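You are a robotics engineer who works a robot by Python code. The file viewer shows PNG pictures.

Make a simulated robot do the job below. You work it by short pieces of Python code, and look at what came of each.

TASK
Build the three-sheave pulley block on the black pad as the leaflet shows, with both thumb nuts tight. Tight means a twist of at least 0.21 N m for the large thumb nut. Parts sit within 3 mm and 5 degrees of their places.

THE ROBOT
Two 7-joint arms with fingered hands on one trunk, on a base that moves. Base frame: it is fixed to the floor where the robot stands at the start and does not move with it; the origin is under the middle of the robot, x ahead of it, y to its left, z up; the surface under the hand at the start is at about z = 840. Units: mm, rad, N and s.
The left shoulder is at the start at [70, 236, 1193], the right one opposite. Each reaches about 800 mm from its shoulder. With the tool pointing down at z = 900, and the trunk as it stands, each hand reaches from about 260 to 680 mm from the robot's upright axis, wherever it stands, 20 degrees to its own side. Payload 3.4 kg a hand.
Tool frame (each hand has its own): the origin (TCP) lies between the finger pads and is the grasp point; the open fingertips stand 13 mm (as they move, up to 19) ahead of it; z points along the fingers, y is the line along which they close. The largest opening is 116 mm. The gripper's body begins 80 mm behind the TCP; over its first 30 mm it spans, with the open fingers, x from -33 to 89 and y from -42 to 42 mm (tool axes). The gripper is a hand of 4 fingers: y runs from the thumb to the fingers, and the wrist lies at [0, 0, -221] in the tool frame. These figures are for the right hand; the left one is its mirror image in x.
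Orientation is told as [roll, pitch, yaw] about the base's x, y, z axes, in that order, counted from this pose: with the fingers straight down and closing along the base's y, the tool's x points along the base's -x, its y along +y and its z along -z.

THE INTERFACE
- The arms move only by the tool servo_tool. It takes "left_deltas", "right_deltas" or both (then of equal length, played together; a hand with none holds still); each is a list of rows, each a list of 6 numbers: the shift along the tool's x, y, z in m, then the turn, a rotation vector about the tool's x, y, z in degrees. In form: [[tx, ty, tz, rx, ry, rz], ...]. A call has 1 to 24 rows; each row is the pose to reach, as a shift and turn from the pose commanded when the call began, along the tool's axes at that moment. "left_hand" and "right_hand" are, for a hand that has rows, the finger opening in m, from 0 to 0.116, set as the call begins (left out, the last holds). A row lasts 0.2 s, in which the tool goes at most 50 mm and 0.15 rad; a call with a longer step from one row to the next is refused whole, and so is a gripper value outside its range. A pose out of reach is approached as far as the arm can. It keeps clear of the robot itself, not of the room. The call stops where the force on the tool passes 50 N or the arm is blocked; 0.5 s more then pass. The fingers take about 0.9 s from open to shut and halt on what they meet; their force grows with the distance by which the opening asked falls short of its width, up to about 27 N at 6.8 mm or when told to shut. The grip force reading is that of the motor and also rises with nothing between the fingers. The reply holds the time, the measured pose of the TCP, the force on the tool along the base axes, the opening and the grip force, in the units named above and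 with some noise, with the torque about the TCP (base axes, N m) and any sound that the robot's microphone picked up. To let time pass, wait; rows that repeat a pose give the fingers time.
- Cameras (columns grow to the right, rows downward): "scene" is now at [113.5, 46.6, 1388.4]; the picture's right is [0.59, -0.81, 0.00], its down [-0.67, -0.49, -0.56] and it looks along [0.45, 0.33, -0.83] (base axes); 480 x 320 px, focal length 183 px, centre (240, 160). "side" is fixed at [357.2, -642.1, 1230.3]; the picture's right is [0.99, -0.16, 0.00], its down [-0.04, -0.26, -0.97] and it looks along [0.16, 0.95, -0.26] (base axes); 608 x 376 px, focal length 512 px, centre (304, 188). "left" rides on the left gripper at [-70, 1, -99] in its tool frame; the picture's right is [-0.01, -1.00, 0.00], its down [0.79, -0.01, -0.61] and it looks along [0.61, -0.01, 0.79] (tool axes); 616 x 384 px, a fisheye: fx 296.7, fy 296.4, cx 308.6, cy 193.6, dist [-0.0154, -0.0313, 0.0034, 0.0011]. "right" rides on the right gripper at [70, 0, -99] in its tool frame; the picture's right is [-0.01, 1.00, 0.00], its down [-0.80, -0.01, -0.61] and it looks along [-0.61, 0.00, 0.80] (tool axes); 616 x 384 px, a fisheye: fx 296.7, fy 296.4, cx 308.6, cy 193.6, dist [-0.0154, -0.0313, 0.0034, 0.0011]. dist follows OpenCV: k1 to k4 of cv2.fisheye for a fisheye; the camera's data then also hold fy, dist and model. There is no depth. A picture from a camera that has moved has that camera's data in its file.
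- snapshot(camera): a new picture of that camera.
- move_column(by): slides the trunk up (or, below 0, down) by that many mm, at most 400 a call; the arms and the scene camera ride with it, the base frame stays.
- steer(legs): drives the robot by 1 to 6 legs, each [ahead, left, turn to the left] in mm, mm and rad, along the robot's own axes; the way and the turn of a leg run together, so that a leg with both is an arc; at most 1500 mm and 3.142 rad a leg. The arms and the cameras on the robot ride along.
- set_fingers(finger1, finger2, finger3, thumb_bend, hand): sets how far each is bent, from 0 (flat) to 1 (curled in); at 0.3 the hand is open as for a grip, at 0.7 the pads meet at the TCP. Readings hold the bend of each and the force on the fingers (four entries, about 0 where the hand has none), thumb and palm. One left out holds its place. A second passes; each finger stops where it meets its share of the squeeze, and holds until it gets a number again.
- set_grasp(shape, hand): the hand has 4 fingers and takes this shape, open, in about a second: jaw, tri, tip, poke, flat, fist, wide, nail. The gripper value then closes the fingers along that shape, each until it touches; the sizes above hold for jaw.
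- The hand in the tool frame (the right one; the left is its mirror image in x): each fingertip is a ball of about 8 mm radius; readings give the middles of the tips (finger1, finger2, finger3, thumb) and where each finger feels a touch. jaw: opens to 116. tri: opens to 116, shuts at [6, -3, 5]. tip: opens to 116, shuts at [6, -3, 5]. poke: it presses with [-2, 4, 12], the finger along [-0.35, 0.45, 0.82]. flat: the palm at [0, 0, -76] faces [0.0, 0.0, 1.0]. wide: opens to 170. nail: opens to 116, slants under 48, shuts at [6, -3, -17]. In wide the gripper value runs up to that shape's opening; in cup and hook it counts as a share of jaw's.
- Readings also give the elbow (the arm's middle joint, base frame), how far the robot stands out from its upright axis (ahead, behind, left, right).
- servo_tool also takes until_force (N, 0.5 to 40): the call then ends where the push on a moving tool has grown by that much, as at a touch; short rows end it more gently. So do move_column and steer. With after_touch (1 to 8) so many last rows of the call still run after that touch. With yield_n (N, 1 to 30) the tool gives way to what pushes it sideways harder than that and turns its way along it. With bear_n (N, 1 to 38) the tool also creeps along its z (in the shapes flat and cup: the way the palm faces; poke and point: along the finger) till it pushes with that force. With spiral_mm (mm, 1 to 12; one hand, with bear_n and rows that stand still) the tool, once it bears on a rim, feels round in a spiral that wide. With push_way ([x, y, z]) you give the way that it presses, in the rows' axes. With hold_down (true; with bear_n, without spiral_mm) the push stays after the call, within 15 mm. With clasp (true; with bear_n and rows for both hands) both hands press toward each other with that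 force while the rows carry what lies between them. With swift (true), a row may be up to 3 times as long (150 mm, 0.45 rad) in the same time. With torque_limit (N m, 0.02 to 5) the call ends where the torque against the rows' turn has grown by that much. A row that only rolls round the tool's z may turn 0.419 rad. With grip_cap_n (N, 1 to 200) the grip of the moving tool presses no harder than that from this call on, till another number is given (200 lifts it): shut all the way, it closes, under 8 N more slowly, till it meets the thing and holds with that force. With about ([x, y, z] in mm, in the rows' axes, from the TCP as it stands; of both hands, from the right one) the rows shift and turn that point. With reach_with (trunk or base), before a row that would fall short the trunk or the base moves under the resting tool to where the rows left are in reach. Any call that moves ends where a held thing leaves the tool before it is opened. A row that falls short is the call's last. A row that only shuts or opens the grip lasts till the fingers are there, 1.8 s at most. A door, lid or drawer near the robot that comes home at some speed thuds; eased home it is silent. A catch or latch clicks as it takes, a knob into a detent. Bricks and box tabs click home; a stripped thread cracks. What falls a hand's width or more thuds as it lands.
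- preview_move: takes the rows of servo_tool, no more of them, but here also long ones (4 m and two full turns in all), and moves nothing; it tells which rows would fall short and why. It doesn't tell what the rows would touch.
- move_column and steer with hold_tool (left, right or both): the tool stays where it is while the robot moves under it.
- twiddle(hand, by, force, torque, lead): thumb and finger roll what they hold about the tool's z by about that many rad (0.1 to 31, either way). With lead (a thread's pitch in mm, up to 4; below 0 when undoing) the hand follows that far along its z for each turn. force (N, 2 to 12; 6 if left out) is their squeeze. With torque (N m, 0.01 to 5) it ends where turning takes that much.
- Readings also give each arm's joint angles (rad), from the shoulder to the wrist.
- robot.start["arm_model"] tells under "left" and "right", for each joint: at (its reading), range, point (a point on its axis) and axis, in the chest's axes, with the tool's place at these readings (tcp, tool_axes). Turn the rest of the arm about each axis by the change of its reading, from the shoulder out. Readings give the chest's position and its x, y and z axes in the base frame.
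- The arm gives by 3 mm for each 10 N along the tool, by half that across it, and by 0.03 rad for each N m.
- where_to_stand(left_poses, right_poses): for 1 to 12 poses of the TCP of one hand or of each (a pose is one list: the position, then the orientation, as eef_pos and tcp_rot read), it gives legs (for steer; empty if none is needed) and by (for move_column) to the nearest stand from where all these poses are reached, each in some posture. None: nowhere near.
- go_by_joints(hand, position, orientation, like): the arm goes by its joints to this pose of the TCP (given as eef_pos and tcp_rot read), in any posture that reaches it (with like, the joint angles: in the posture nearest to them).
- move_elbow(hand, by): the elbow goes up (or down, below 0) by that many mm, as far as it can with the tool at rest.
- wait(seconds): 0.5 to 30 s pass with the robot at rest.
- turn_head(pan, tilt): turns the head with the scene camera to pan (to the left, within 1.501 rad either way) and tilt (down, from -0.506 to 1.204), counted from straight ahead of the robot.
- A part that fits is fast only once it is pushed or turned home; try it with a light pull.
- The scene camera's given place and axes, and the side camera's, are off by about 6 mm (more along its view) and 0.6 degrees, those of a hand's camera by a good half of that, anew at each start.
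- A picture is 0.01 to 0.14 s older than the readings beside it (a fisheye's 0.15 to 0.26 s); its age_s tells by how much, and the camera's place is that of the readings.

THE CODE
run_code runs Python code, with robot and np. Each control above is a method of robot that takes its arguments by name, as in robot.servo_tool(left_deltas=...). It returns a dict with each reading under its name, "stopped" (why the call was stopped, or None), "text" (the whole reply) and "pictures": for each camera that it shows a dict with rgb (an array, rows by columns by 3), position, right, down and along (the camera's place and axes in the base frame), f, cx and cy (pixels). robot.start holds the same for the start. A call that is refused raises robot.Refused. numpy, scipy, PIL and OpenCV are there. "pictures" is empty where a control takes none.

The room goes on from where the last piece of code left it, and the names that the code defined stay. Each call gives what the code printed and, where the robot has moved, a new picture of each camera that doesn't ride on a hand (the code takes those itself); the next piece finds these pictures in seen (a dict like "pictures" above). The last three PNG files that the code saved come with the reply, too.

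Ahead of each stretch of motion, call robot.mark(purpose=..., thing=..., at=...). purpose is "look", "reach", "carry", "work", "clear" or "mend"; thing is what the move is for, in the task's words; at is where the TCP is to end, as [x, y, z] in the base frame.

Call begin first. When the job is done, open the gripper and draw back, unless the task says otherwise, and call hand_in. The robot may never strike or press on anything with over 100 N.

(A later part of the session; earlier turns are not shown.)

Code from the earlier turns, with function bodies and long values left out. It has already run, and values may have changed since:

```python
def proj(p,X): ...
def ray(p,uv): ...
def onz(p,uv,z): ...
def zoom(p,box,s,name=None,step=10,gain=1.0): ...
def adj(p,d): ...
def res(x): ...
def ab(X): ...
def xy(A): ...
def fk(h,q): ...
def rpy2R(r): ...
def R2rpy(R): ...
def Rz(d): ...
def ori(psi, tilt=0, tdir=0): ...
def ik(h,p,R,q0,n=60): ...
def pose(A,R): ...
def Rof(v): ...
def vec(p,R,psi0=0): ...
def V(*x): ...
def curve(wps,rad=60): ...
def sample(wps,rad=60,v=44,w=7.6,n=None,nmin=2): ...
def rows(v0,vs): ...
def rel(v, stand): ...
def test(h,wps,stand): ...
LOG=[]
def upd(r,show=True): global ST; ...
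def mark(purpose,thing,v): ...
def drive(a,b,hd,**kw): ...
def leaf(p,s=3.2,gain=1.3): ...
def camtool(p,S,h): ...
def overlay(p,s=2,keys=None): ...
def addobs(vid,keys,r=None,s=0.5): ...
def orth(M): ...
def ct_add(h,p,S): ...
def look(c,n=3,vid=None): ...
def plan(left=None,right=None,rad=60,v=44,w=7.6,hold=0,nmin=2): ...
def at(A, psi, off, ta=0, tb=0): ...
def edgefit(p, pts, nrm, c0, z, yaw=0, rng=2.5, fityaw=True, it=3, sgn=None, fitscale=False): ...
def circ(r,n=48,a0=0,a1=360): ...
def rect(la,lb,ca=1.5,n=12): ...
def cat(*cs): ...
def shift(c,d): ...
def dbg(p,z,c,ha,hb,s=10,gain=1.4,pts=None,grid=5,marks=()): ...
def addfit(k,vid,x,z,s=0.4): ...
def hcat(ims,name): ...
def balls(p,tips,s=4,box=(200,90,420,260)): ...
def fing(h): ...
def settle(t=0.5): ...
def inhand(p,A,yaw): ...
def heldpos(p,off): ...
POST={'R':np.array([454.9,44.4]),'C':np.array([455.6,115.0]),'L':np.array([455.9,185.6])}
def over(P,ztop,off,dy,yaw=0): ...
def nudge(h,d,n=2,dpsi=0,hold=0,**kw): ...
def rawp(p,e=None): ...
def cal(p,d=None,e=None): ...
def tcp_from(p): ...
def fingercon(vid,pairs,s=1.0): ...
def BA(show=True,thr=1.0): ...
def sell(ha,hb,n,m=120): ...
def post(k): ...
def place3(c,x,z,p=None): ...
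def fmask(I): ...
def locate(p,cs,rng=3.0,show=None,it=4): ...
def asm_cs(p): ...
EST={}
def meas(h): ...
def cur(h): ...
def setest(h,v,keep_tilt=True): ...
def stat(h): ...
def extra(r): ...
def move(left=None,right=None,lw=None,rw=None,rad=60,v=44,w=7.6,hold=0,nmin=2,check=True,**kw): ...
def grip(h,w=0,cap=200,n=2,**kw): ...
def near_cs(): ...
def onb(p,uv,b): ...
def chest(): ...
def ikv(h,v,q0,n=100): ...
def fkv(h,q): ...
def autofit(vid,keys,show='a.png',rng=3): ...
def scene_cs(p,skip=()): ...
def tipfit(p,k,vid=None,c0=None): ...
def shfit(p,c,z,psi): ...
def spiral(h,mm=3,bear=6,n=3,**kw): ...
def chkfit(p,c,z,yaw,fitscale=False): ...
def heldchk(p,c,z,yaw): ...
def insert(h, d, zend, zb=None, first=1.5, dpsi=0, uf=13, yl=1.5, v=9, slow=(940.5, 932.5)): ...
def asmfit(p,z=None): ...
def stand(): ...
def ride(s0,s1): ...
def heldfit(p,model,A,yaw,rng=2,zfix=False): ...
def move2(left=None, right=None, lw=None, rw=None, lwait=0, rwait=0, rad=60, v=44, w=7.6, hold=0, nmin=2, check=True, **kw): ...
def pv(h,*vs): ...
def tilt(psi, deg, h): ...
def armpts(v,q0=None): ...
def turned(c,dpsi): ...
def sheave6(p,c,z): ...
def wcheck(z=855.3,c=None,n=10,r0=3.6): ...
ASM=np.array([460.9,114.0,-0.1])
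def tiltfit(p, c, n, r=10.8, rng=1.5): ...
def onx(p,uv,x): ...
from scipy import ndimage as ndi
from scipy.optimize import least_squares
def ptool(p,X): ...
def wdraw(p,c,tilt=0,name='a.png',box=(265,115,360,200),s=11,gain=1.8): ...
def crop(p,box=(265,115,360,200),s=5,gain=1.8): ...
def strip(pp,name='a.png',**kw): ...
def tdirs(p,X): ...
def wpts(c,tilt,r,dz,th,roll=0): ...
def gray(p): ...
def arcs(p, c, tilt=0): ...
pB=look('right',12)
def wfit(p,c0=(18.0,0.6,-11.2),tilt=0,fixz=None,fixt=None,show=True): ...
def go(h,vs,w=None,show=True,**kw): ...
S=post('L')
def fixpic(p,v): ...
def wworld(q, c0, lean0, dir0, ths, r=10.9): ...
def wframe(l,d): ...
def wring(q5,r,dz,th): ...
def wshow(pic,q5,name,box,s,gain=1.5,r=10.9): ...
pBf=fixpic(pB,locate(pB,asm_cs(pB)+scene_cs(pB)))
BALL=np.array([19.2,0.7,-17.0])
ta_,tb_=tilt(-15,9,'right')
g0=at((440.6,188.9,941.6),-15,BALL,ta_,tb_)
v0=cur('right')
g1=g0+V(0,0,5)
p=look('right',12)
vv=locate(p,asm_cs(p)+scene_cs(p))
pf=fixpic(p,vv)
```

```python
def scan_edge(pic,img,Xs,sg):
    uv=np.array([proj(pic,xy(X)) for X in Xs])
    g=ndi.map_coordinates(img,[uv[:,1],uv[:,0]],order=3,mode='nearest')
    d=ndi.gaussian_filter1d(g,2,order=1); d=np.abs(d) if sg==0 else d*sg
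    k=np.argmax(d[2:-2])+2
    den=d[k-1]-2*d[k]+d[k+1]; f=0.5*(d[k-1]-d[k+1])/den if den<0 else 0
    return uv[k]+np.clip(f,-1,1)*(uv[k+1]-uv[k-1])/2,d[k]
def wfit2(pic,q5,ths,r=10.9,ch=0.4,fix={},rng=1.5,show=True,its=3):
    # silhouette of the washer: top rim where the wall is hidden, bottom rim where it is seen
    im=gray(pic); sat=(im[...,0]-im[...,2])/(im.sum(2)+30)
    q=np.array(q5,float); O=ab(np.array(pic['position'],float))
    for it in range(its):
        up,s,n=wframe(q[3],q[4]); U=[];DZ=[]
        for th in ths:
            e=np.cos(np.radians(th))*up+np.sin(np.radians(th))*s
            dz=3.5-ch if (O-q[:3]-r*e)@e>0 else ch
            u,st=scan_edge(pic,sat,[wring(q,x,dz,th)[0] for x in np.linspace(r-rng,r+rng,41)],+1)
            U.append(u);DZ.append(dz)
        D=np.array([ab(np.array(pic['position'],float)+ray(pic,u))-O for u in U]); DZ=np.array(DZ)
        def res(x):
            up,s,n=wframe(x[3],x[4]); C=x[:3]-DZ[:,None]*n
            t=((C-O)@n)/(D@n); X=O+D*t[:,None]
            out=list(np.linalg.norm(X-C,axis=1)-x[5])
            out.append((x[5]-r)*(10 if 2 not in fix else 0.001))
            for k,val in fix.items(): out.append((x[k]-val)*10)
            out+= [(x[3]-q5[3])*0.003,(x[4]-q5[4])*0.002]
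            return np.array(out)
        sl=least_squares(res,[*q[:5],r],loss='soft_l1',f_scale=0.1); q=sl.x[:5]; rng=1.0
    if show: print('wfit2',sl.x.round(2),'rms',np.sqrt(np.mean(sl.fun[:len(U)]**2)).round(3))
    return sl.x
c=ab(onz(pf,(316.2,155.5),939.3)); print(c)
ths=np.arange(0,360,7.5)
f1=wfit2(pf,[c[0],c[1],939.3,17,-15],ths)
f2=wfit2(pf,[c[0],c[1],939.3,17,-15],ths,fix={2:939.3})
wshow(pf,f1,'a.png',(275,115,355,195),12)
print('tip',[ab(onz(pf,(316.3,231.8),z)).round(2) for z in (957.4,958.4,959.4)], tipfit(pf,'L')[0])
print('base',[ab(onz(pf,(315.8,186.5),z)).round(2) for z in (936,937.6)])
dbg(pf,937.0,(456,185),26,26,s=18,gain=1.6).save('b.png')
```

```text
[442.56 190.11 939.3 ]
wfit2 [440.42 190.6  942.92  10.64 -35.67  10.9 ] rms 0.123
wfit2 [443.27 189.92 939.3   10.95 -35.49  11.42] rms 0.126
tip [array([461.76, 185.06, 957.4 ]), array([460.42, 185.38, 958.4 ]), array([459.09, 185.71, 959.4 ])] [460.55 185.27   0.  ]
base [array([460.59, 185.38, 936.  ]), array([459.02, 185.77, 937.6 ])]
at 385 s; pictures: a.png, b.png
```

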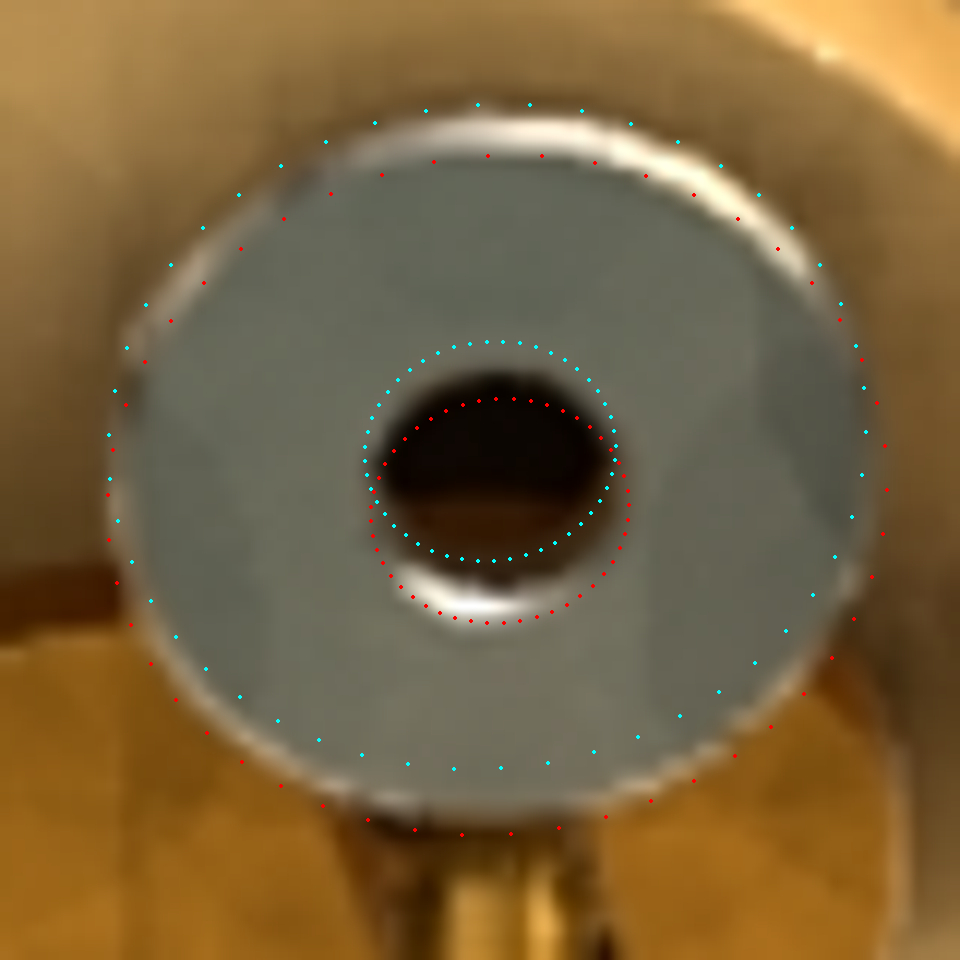

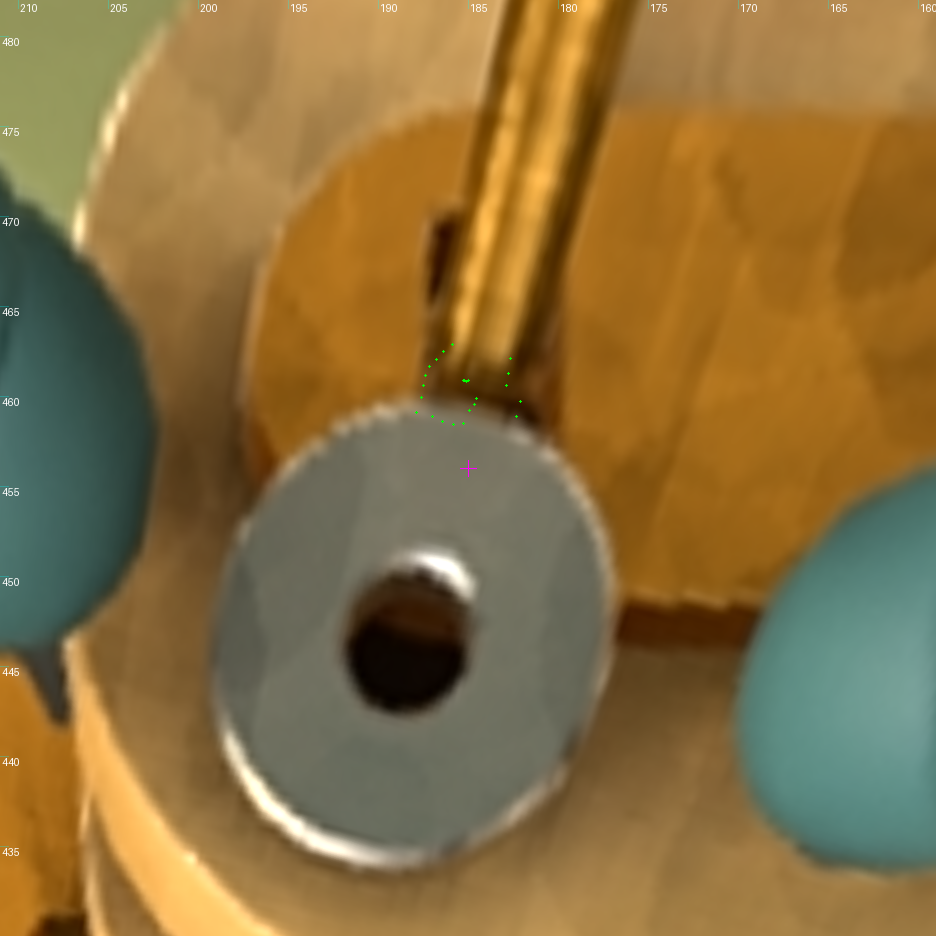

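```python
EST['right']=vv.copy()
bm=ab(xy(vv[:3])+Rof(vv)@BALL); print('ball mid now',bm)
g0=at((441.9,190.3,941.6),-15,BALL,8.69,-2.33+0.0)
g0[3:]=vv[3:]; g0=at((441.9,190.3,941.6),vv[3],BALL,vv[4],vv[5])
for nm,o in (('thumb',(19.2,-23,-17)),('f1',(19.2,23,-17))):
    print(nm,ab(xy(g0[:3])+Rof(g0)@np.array(o)).round(2))
mark('mend','washer',g0)
vs=[g0+V(0,0,z) for z in (3.2,2.0,1.3,0.6,-0.1,-0.8,-1.5,-2.2,-2.9)]
r=go('right',vs,until_force=1.5)
fing('right')
settle(0.5); stat('right'); fing('right')
p=look('right',12)
vv=locate(p,asm_cs(p)+scene_cs(p)); print(vv,cur('right'))
pf=fixpic(p,vv)
zoom(p,(235,85,395,255),6,'a.png',gain=1.6)
```

```text
ball mid now [442.32 189.08 946.68]
thumb [435.87 167.38 941.78]
f1 [447.58 211.86 941.43]
STOPPED stopped in row 7 (right hand): the force on the tool changed by as much as was asked; the commanded pose now lies on the row's line, as far along as the tool got
right t 386.7 [459.0, 183.2, 929.2, -14.9, 8.8, -2.8] F [0.2 0.4 1.5] T [-0.01  0.04  0.  ] w 30.5 g 0.1 stop stopped in row 7 (right hand): the force on the tool changed by as much as was asked; the commanded pose now lies on the row's line, as far along as the tool got
["stopped in row 7 (right hand): the force on the tool changed by as much as was asked; the commanded pose now lies on the row's line, as far along as the tool got"]
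  nail tips [[18.5, 23.3, -17.8], [-18.7, 23.4, -17.2], [-19.0, -23.4, -17.0], [19.5, -23.0, -18.1]] bend [0.63, 0.63, 0.63, 0.48] ff [0.0, 0.0, 0.0, 0.0, 2.3, 0.0] [('right_touch', [None, None, None, [22.8, -22.4, -9.1]])]
right t 387.2 [459.0, 183.3, 929.3, -14.9, 8.8, -2.8] F [-0.5  0.4  2.6] T [-0.04  0.04 -0.03] w 30.8 g 0.1 stop None
  nail tips [[18.5, 23.3, -17.8], [-18.7, 23.4, -17.2], [-19.0, -23.4, -17.0], [19.0, -23.9, -17.8]] bend [0.63, 0.63, 0.63, 0.48] ff [0.1, 0.0, 0.1, 0.0, 2.5, 0.1] [('right_touch', [None, None, None, [23.2, -21.3, -8.7]])]
  locate: e [ 1.52  0.05 -0.63 -0.01  0.01  0.02] inliers 47 / 74
[460.38 184.12 928.53 -14.89   8.77  -2.79] [463.08 182.78 933.   -14.71   8.84  -2.77]
at 387 s; pictures: scene, side, a.png
```

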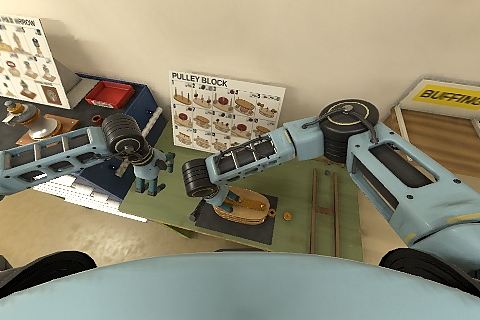

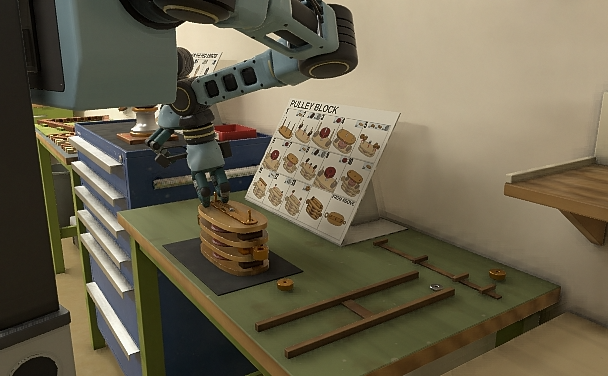

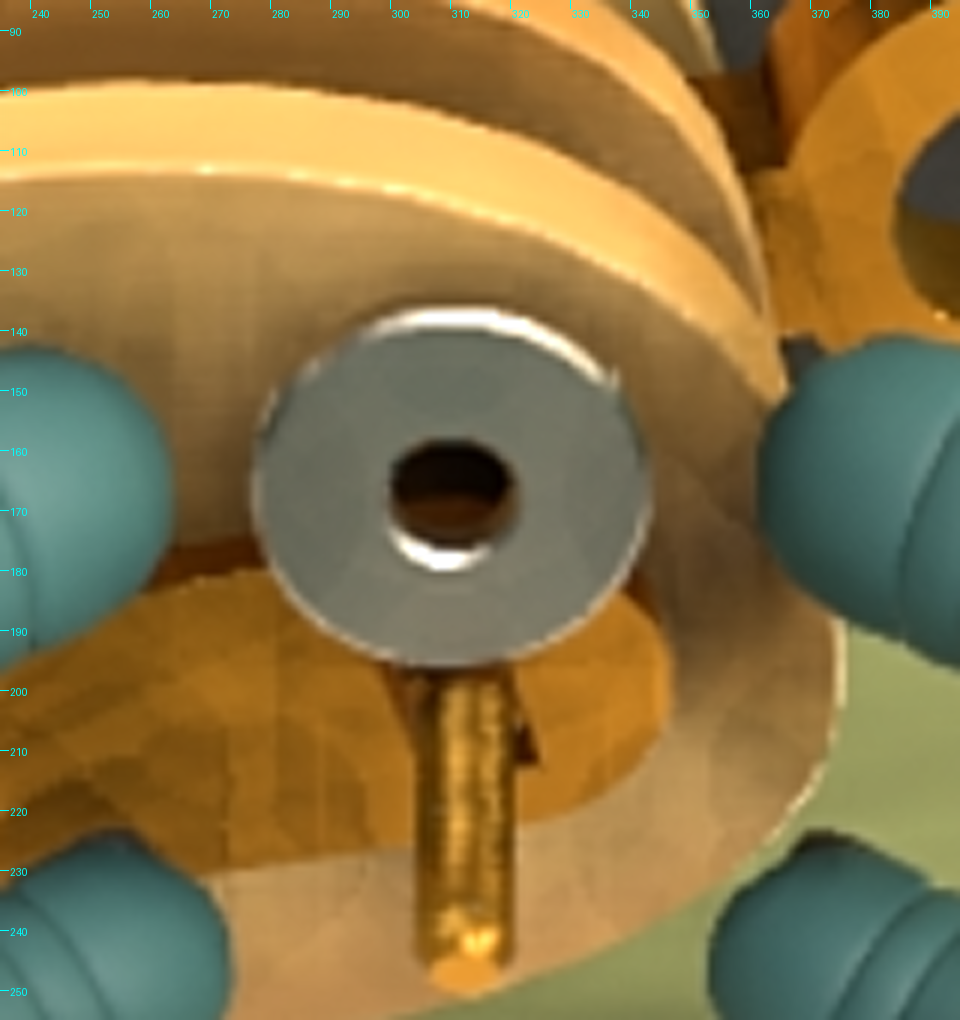

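```python
def onzt(p,uv,z):
    P,R=tcp_from(p); o=R.T@(np.array(p['position'],float)-P); d=R.T@ray(p,uv)
    return o+d*(z-o[2])/d[2]
for z in (-14,-15,-16): print(onzt(p,(310.3,168.8),z).round(2))
print('world',ab(onz(pf,(310.3,168.8),939.3)).round(2),'ball mid',ab(xy(vv[:3])+Rof(vv)@BALL).round(2))
wi=onzt(p,(310.3,168.8),-15.0)
d_tool=np.array([wi[0]-18.8,wi[1]-0.9,0]); 
d=ab(xy(vv[:3])+Rof(vv)@d_tool)-vv[:3]; d[2]=0; print(d)
EST['right']=vv.copy()
t1=vv+V(0,0,1.3); t2=vv+V(d[0],d[1],1.3)
go('right',[t1,t2])
fing('right')
p=look('right',12)
vv=locate(p,asm_cs(p)+scene_cs(p)); print(vv,cur('right'))
pf=fixpic(p,vv)
zoom(p,(235,115,395,215),7,'a.png',gain=1.6)
```

```text
[ 16.57  -0.46 -14.  ]
[ 17.21  -0.46 -15.  ]
[ 17.85  -0.46 -16.  ]
world [442.66 188.46 939.3 ] ball mid [439.65 190.48 942.24]
[ 1.17 -1.71  0.  ]
right t 388.0 [459.5, 180.7, 932.0, -14.8, 8.9, -2.7] F [ 0.5  0.6 -0.8] T [-0.01 -0.02  0.  ] w 30.3 g 0.1 stop None
  nail tips [[18.5, 23.3, -17.8], [-18.7, 23.4, -17.2], [-19.0, -23.4, -17.0], [18.9, -24.2, -17.0]] bend [0.63, 0.63, 0.63, 0.48] ff [0.0, 0.0, 0.1, 0.0, 0.0, 0.0] []
  locate: e [ 0.78  0.17 -1.63 -0.    0.02  0.  ] inliers 49 / 69
[460.63 181.31 931.02 -14.8    8.95  -2.63] [461.55 182.41 929.83 -14.89   8.77  -2.79]
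at 388 s; pictures: scene, side, a.png
```

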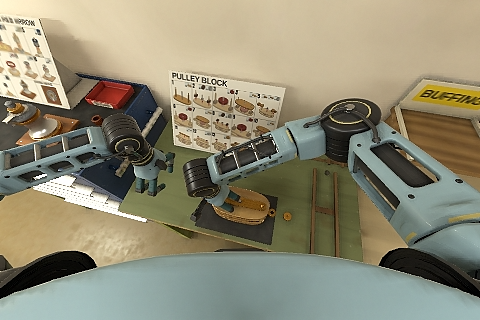

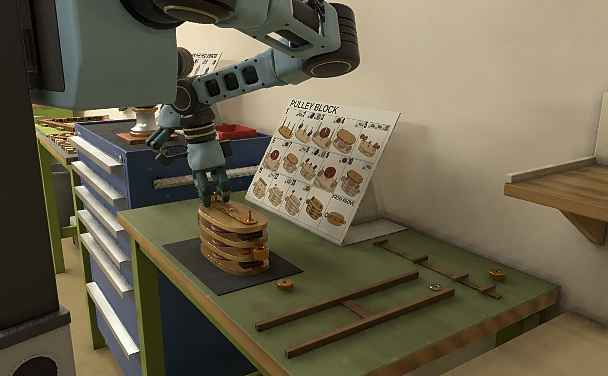

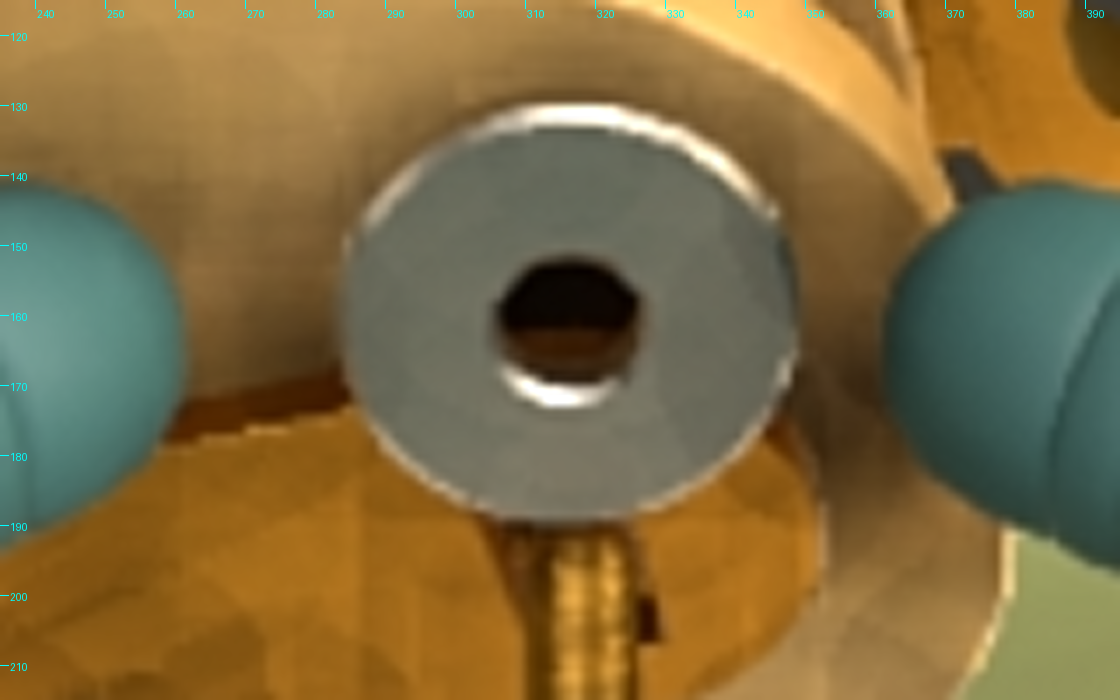

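```python
t1=cur('right')+V(-0.5,0.3,-1.0)
mark('mend','washer',t1)
go('right',[t1]*8,w=0,grip_cap_n=3)
fing('right')
p=look('right',12)
vv=locate(p,asm_cs(p)+scene_cs(p)); print(vv,cur('right'))
pf=fixpic(p,vv)
zoom(p,(235,115,395,215),7,'a.png',gain=1.6)
```

```text
right t 390.1 [458.7, 181.1, 930.4, -14.8, 8.9, -2.7] F [-0.   0.2  0.9] T [-0.01  0.02 -0.01] w 9.4 g 3.0 stop None
  nail tips [[19.2, 13.9, -17.8], [-19.1, 6.6, -18.4], [-19.0, -6.1, -17.6], [19.2, -15.3, -18.6]] bend [0.71, 0.76, 0.76, 0.48] ff [1.9, 0.1, 0.1, 0.0, 1.6, 0.0] [('right_touch', [[18.0, 10.9, -13.2], None, None, [17.9, -9.8, -13.1]])]
  locate: e [ 1.95 -0.33 -0.54 -0.02  0.    0.02] inliers 35 / 57
[460.5  181.51 929.95 -14.75   8.84  -2.63] [461.05 182.71 928.83 -14.89   8.77  -2.79]
at 390 s; pictures: scene, side, a.png
```

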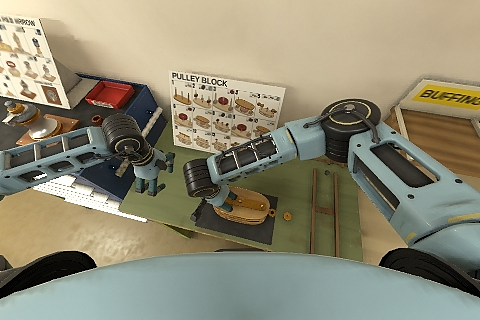

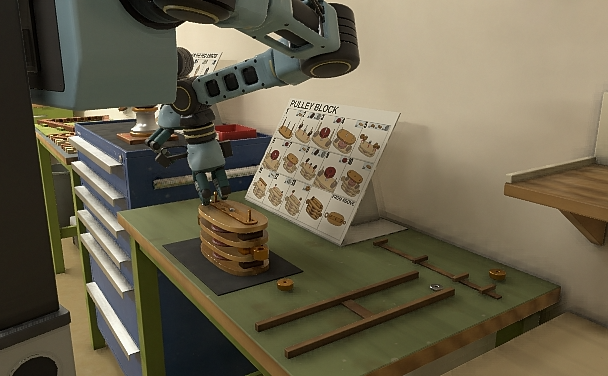

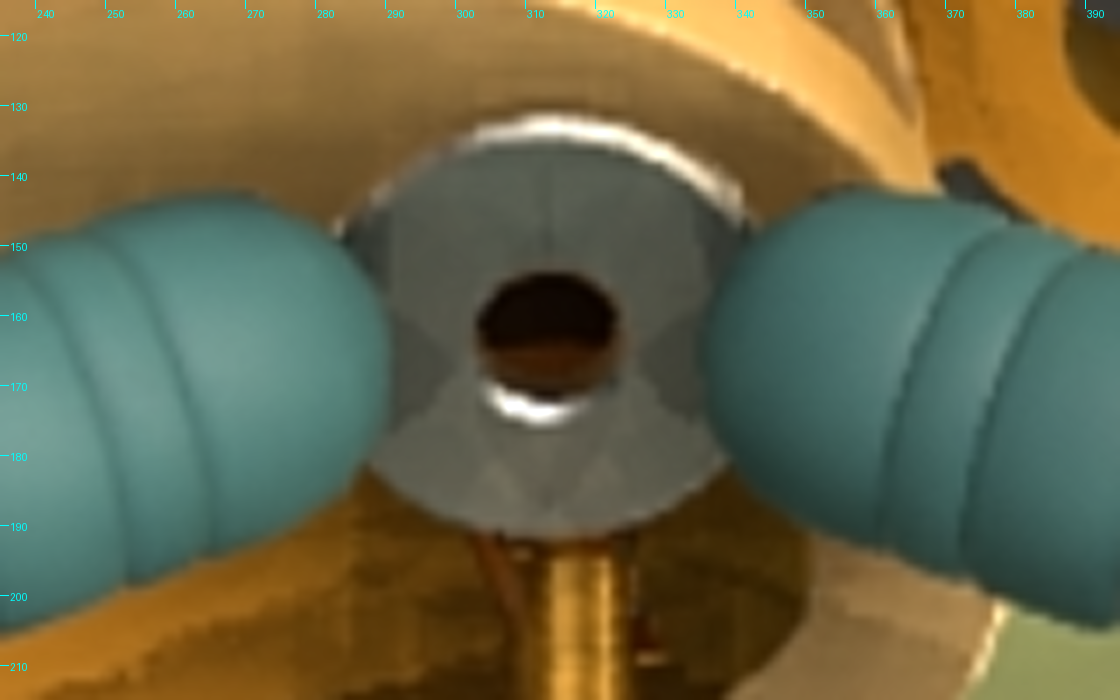

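```python
mark('mend','washer',vv+V(0,0,-2.4))
r=robot.move_column(by=-2.4); upd(r,False)
EST['right'][2]-=2.4; EST['left'][2]-=2.4
stat('right'); fing('right'); print(r['chest position'], r['trunk travel left (down, up)'])
p=look('right',12)
vv=locate(p,asm_cs(p)+scene_cs(p)); print(vv,cur('right'))
pf=fixpic(p,vv)
zoom(p,(235,115,395,215),7,'a.png',gain=1.6)
print([ (e['clock'],e['chest position']) for e in LOG[-6:]])
```

```text
right t 390.7 [459.0, 181.4, 929.4, -14.8, 8.8, -2.6] F [0.3 0.9 4.9] T [0.05 0.12 0.01] w 9.5 g 2.7 stop None
  nail tips [[18.6, 14.1, -18.8], [-19.1, 6.6, -18.4], [-18.9, -6.2, -17.9], [17.7, -13.9, -19.2]] bend [0.72, 0.76, 0.76, 0.48] ff [4.0, 0.0, 0.0, 0.1, 3.7, 0.1] [('right_touch', [[18.1, 10.4, -13.1], None, None, [18.2, -10.2, -14.5]])]
[137.2, 110.4, 1315.0] [-819.0, 121.0]
  locate: e [ 1.19 -0.74  0.11 -0.02 -0.    0.03] inliers 32 / 57
[460.53 181.65 928.56 -14.85   8.8   -2.65] [461.05 182.71 926.43 -14.89   8.77  -2.79]
[(384.7, [137.4, 110.9, 1314.9]), (386.7, [137.4, 110.8, 1314.9]), (387.2, [137.3, 110.9, 1314.9]), (388.0, [137.6, 110.7, 1314.9]), (390.1, [137.3, 110.7, 1315.0]), (390.7, [137.2, 110.4, 1315.0])]
at 391 s; pictures: scene, side, a.png
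```

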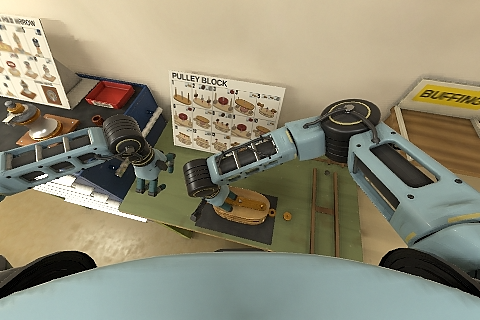

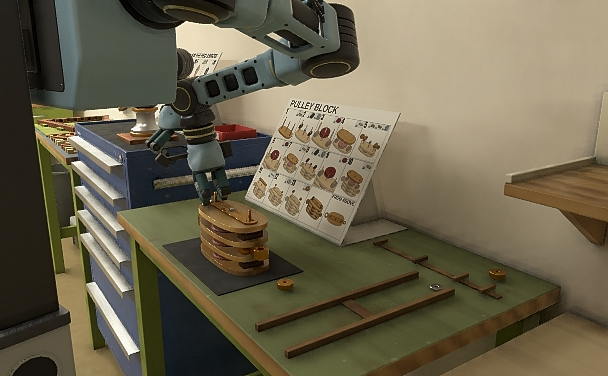

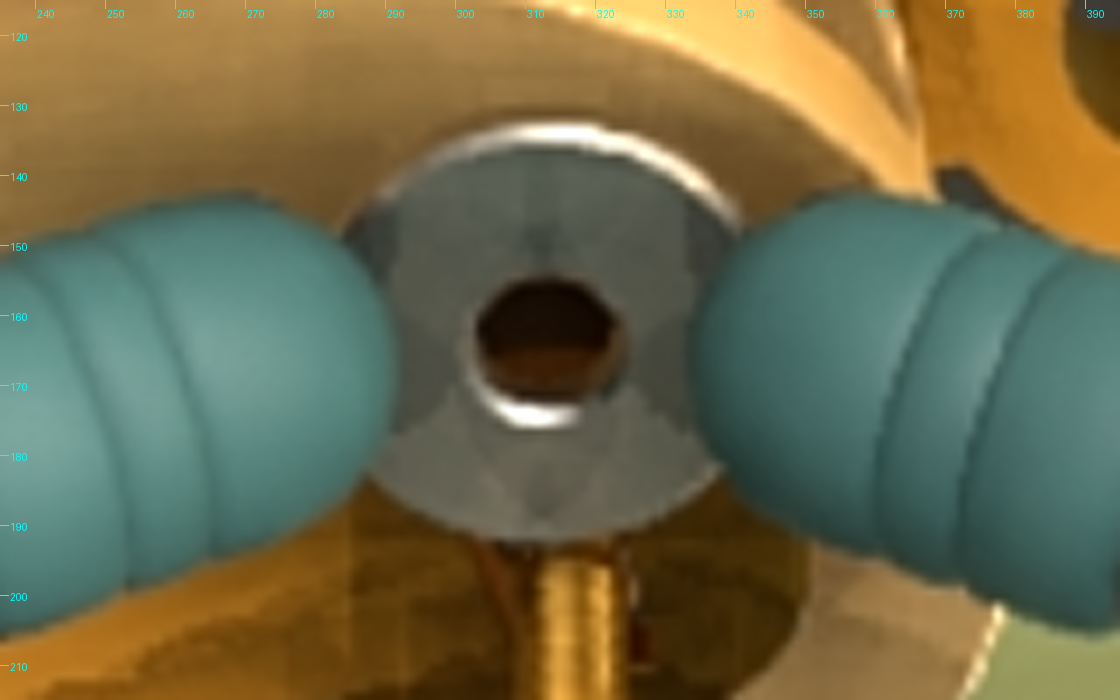

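```python
c_=cur('right')
mark('mend','washer',vv)
go('right',[c_+V(0.3,0,0.8)]*4,w=25.5,bear_n=2.5,grip_cap_n=4)
fing('right')
p=look('right',12)
vv=locate(p,asm_cs(p)+scene_cs(p)); print(vv,cur('right'))
zoom(p,(235,115,395,215),7,'a.png',gain=1.6)
```

```text
right t 392.4 [459.1, 181.3, 928.9, -14.9, 8.7, -2.7] F [-0.3 -0.7  3. ] T [-0.01  0.07  0.01] w 25.4 g 0.2 stop None
  nail tips [[19.2, 20.6, -17.8], [-19.1, 19.8, -17.9], [-19.1, -20.5, -17.6], [18.9, -20.9, -18.7]] bend [0.66, 0.66, 0.66, 0.48] ff [0.1, 0.1, 0.1, 0.1, 2.8, 0.0] [('right_touch', [None, None, None, [23.1, -19.1, -9.2]])]
  locate: e [ 1.35 -0.63  0.42 -0.03  0.    0.02] inliers 43 / 67
[460.81 181.55 928.34 -14.81   8.76  -2.76] [461.35 182.71 927.23 -14.89   8.77  -2.79]
at 392 s; pictures: scene, side, a.png
```

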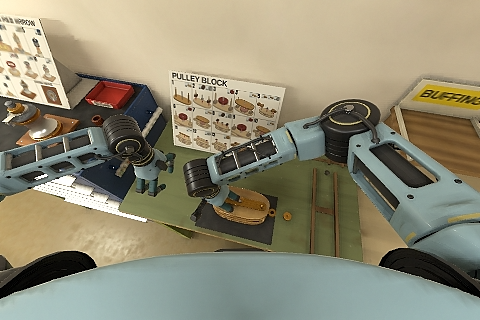

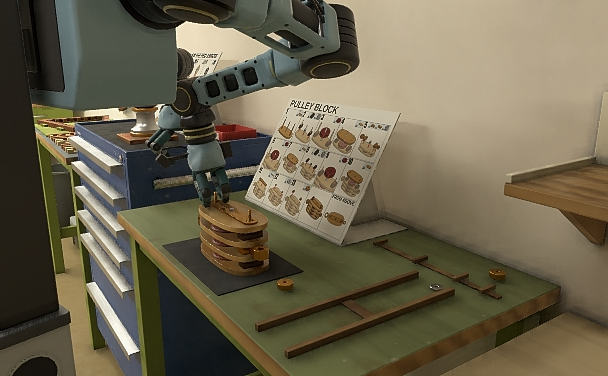

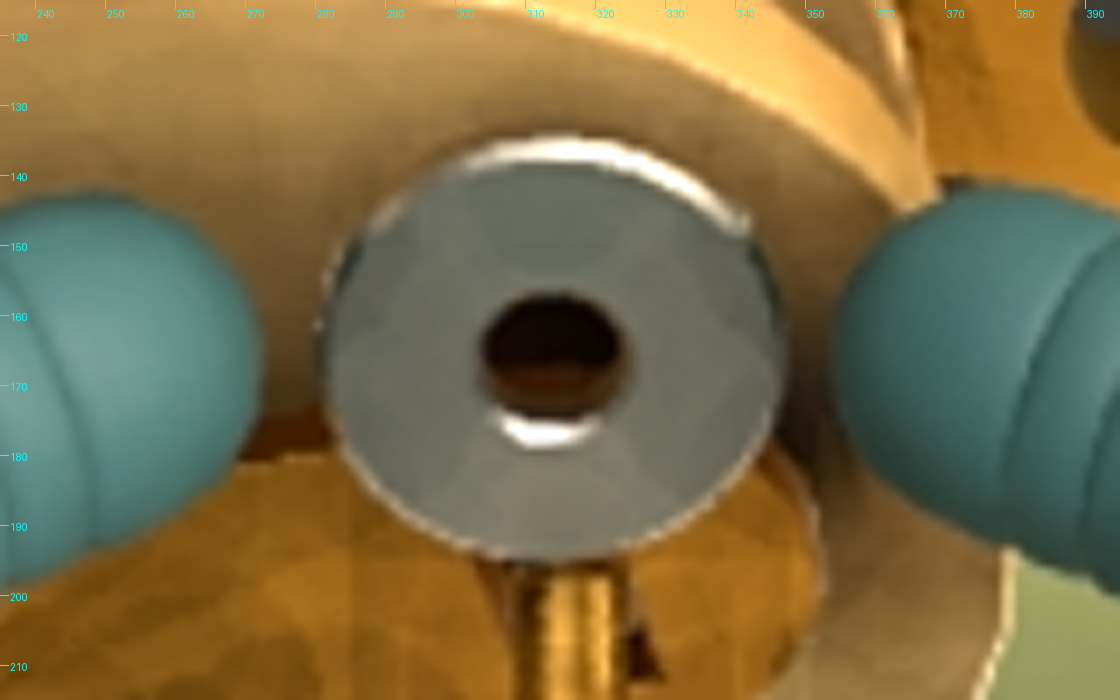

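```python
c_=cur('right')
go('right',[c_]*3,w=0,bear_n=2.5,grip_cap_n=3.5)
fing('right')
p=look('right',12)
vv=locate(p,asm_cs(p)+scene_cs(p)); print(vv,cur('right'))
zoom(p,(235,115,395,255),6,'a.png',gain=1.6)
```

```text
right t 393.9 [459.9, 181.6, 927.9, -14.9, 8.7, -2.7] F [-0.3  0.1  2.2] T [0.05 0.01 0.  ] w 10.3 g 3.7 stop None
  nail tips [[18.4, 15.1, -18.6], [-18.2, 7.8, -18.2], [-19.4, -6.6, -18.6], [19.7, -15.1, -17.9]] bend [0.7, 0.76, 0.76, 0.48] ff [1.9, 0.1, 0.0, 0.0, 1.7, 0.0] [('right_touch', [[19.5, 10.6, -13.2], None, None, [18.0, -9.6, -13.3]])]
  locate: e [ 0.95  0.27  0.16 -0.02  0.01  0.02] inliers 38 / 60
[460.57 181.56 928.51 -14.83   8.79  -2.71] [461.35 182.71 927.23 -14.89   8.77  -2.79]
at 394 s; pictures: scene, side, a.png
```

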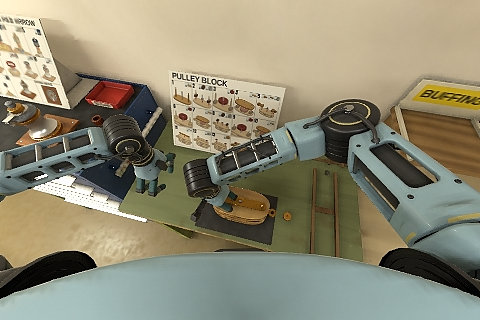

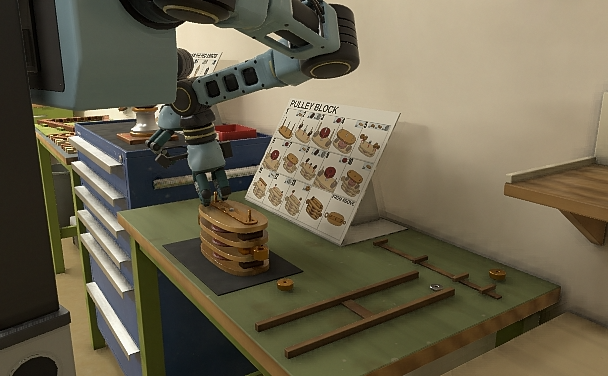

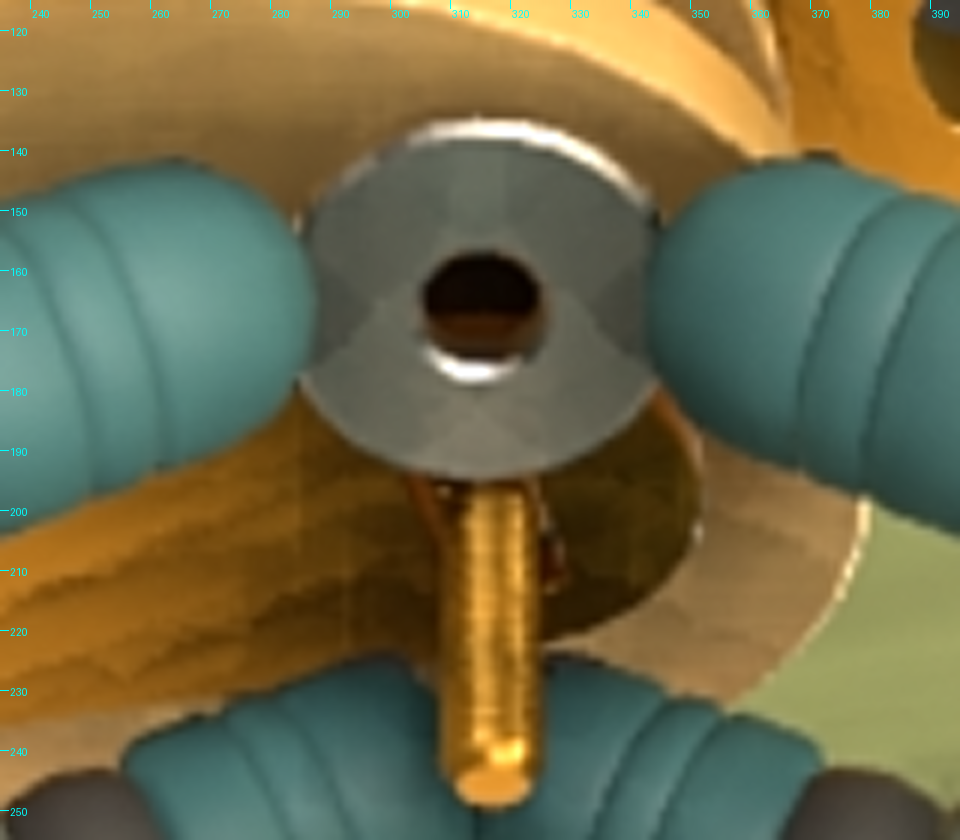

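```python
EST['right']=vv.copy(); EST['right'][2]-=0.7
c_=cur('right')
mark('carry','washer',c_+V(0,0,5.5))
go('right',[c_+V(0,0,2.5),c_+V(0,0,5.5)],w=0,grip_cap_n=2)
fing('right')
pA=look('right',12)
r=robot.wait(seconds=0.8); upd(r,False); stat('right'); fing('right')
pB=look('right',12)
for nm,q in (('pinched',p),('lifted',pA),('+0.8s',pB)):
    o=arcs(q,(18.0,0.6,-13.5))
    print(nm,{k:x.mean(0).round(2).tolist() for k,x in o.items()})
strip([p,pA,pB],s=5)
```

```text
STOPPED stopped in row 2 (right hand): the held thing left the tool; the commanded pose is now the measured one
right t 395.1 [459.2, 181.1, 935.5, -14.9, 8.8, -2.7] F [-0.5 -0.1  0.6] T [0.06 0.01 0.01] w 0.9 g 0.1 stop stopped in row 2 (right hand): the held thing left the tool; the commanded pose is now the measured one
['stopped in row 2 (right hand): the held thing left the tool; the commanded pose is now the measured one']
  nail tips [[19.0, 11.0, -17.4], [-17.8, 5.8, -15.2], [-18.6, -5.5, -16.3], [18.5, -9.7, -17.0]] bend [0.74, 0.76, 0.76, 0.5] ff [0.9, 0.1, 0.0, 0.0, 0.8, 0.0] [('right_touch', [[13.6, 7.5, -8.2], None, None, [14.2, -6.3, -9.2]])]
right t 395.9 [459.2, 181.0, 935.1, -14.9, 8.8, -2.7] F [-0.5  0.   0.2] T [ 0.01 -0.   -0.01] w 0.0 g 1.4 stop None
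  nail tips [[19.1, 6.9, -18.4], [-19.1, 5.2, -17.6], [-18.6, -5.5, -16.3], [18.3, -6.0, -18.3]] bend [0.75, 0.76, 0.76, 0.54] ff [0.0, 0.1, 0.0, 0.1, 0.0, 0.0] []
pinched {'far': [313.53, 191.56], 'near': [313.8, 141.08], 'holeN': [313.95, 158.3]}
lifted {'far': [312.19, 187.51], 'near': [311.58, 137.58], 'holeN': [312.68, 154.59]}
+0.8s {'far': [311.97, 187.54], 'near': [311.86, 137.79], 'holeN': [312.07, 156.02]}
at 396 s; pictures: scene, side, a.png
```

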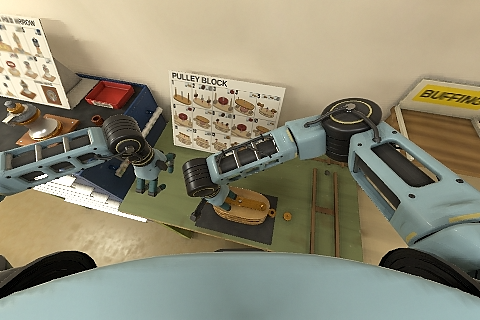

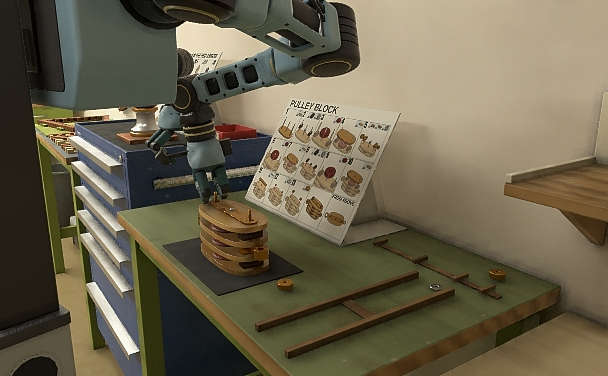

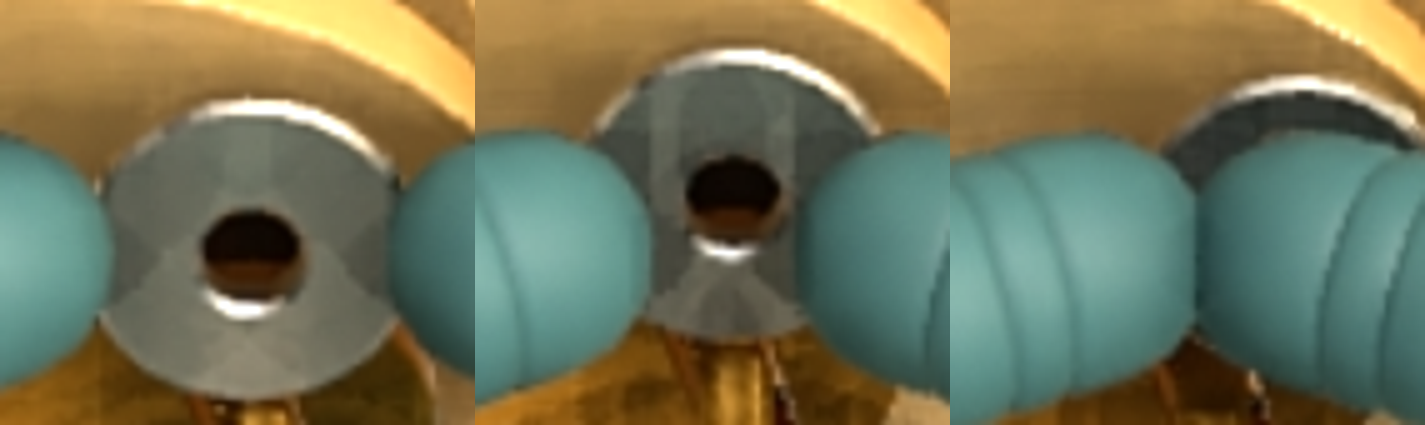

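```python
mark('mend','washer',cur('right'))
p=look('right',12)
vv=locate(p,asm_cs(p)+scene_cs(p)); print(vv,cur('right'))
pf=fixpic(p,vv)
zoom(p,(235,85,395,255),6,'a.png',gain=1.6)
zoom(look('side',10),(190,170,240,220),18,'b.png',gain=1.5)
pl=look('left',10); u=proj(pl,xy((S[0],S[1],957.4))); print(u)
zoom(pl,(int(u[0])-50,int(u[1])-50,int(u[0])+30,int(u[1])+30),11,'c.png',gain=1.2)
```

```text
locate: e [ 1.76 -0.12 -1.89 -0.01  0.01  0.03] inliers 34 / 62
[460.21 181.33 933.24 -14.84   8.85  -2.7 ] [460.57 181.56 927.81 -14.83   8.79  -2.71]
[308.35 325.92]
at 396 s; pictures: a.png, b.png, c.png
```

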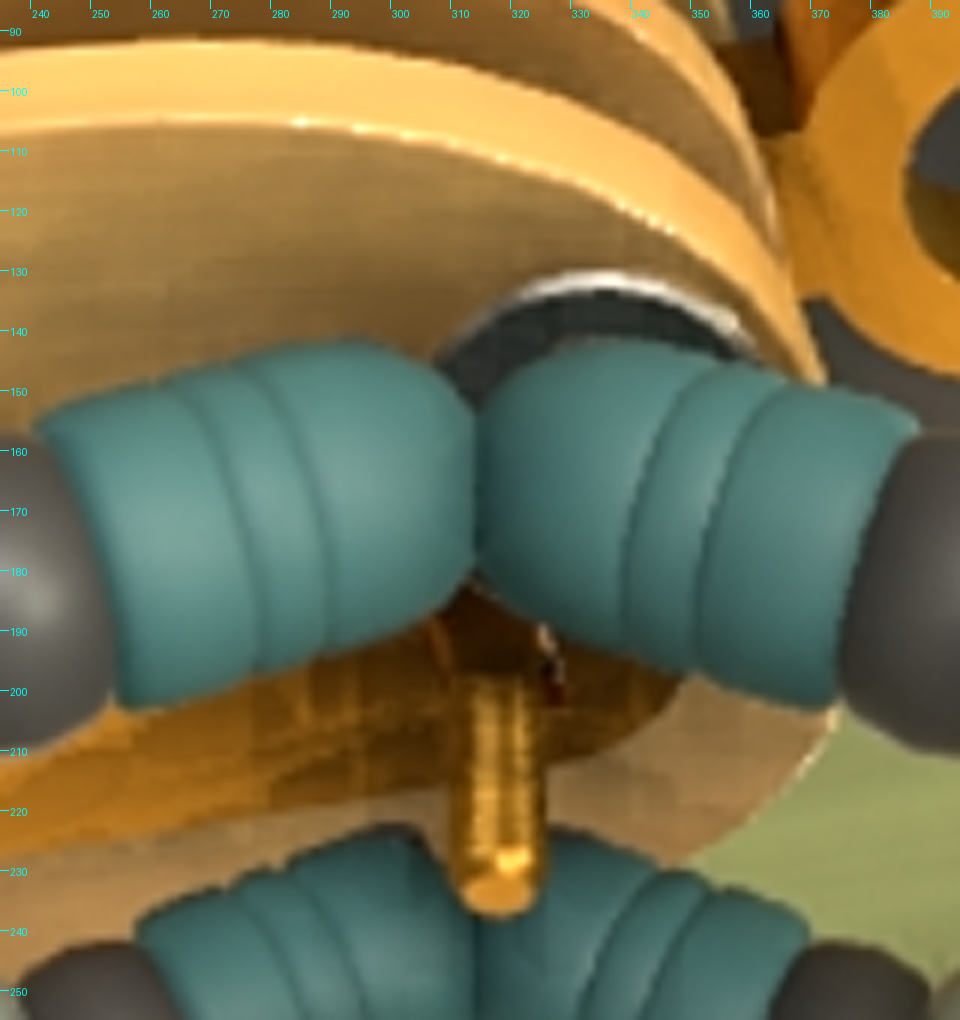

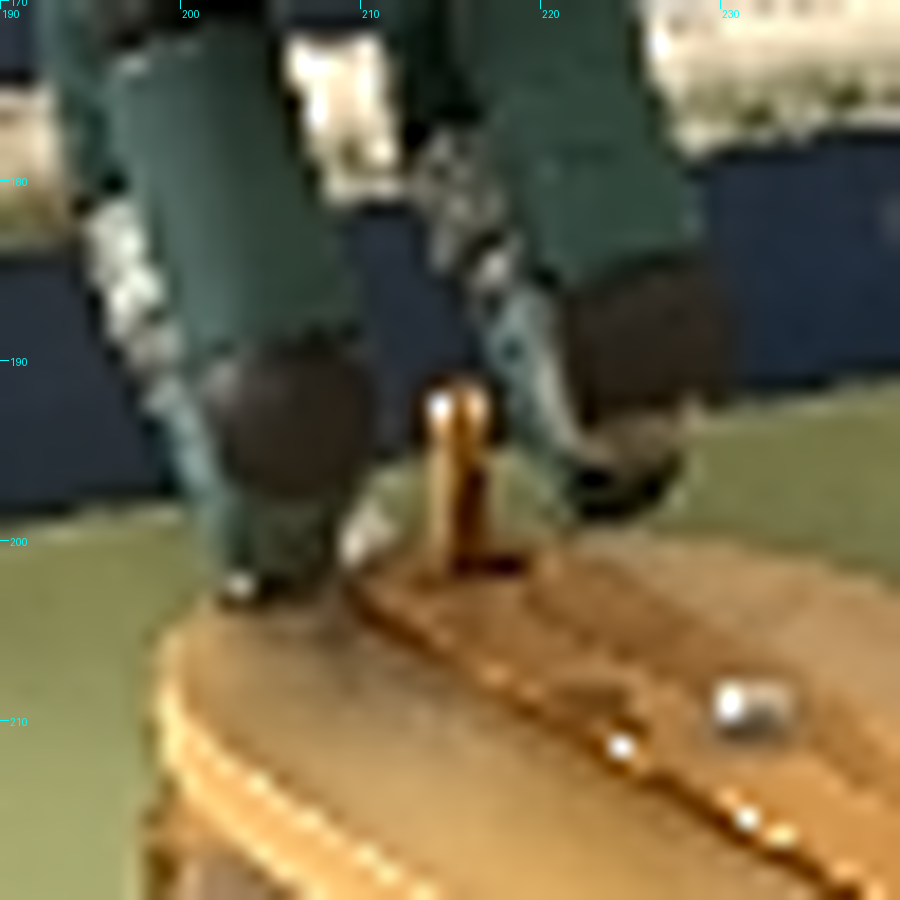

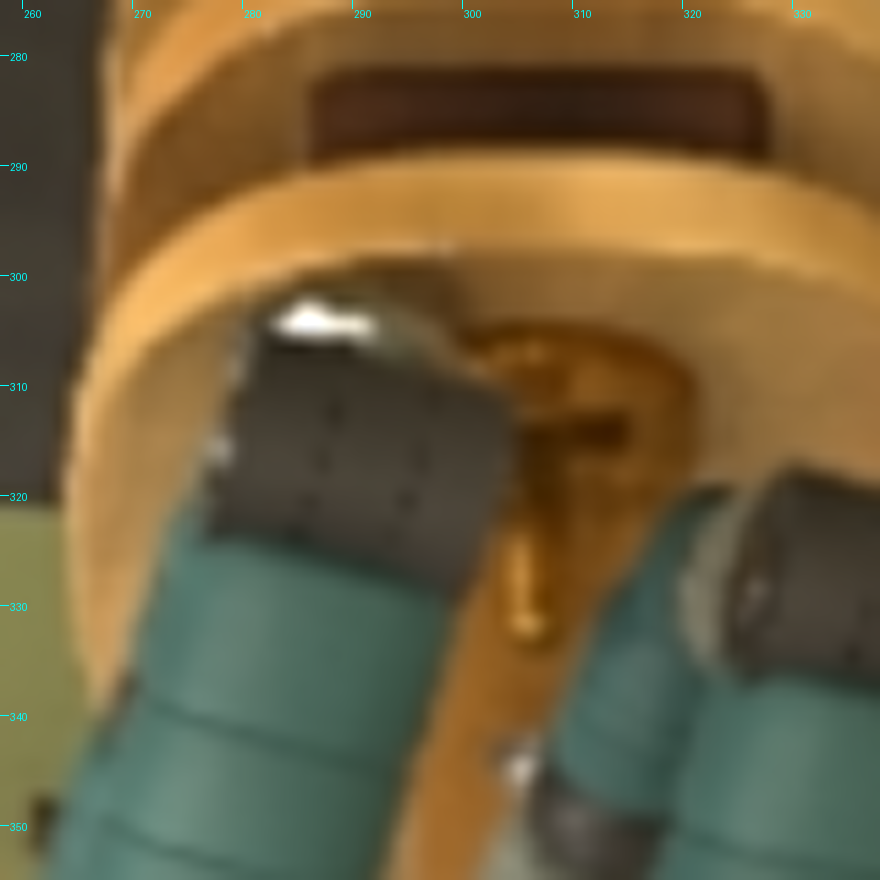

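```python
EST['right']=vv.copy()
ta_,tb_=tilt(-35,10,'right')
wc=np.array([445.8,194.3,937.9])
g1=at((wc[0],wc[1],wc[2]+6.3+7.5),-35,BALL,ta_,tb_)
v0=cur('right'); print(v0,g1)
mark('mend','washer',g1)
up_=v0+V(0,0,4.5)
mid=at(ab(xy(v0[:3])+Rof(v0)@BALL)*0.5+0.5*np.array([wc[0],wc[1],0])+np.array([0,0,0]),-25,BALL,*tilt(-25,9.5,'right'))
bm0=ab(xy(v0[:3])+Rof(v0)@BALL); bm1=np.array([wc[0],wc[1],wc[2]+13.8]); print(bm0,bm1)
vs=[]
for s,zs in ((0.0,0.8),(0.3,1.0),(0.65,1.0),(1.0,1.0)):
    b=bm0+(bm1-bm0)*np.array([s,s,zs]); ps=v0[3]+(-35-v0[3])*s
    vs.append(at(b,ps,BALL,*tilt(ps,9.2+0.8*s,'right')))
print(np.round(vs,1))
for nm,o in (('idleR',(-19.2,-6,-17)),('idleL',(-19.2,6,-17))):
    print(nm,ab(xy(g1[:3])+Rof(g1)@np.array(o)).round(1))
```

```text
[460.21 181.33 933.24 -14.84   8.85  -2.7 ] [463.31 181.19 938.29 -35.     8.19  -5.74]
[439.46 187.64 946.93] [445.8 194.3 951.7]
[[460.2 181.4 937.  -14.8   8.9  -2.4]
 [461.4 181.2 938.1 -20.9   8.8  -3.4]
 [462.5 181.1 938.2 -27.9   8.6  -4.6]
 [463.3 181.2 938.3 -35.    8.2  -5.7]]
idleR [472.9 167.1 958.4]
idleL [479.8 177.  958.4]
at 396 s; pictures: none, as the robot has not moved
```

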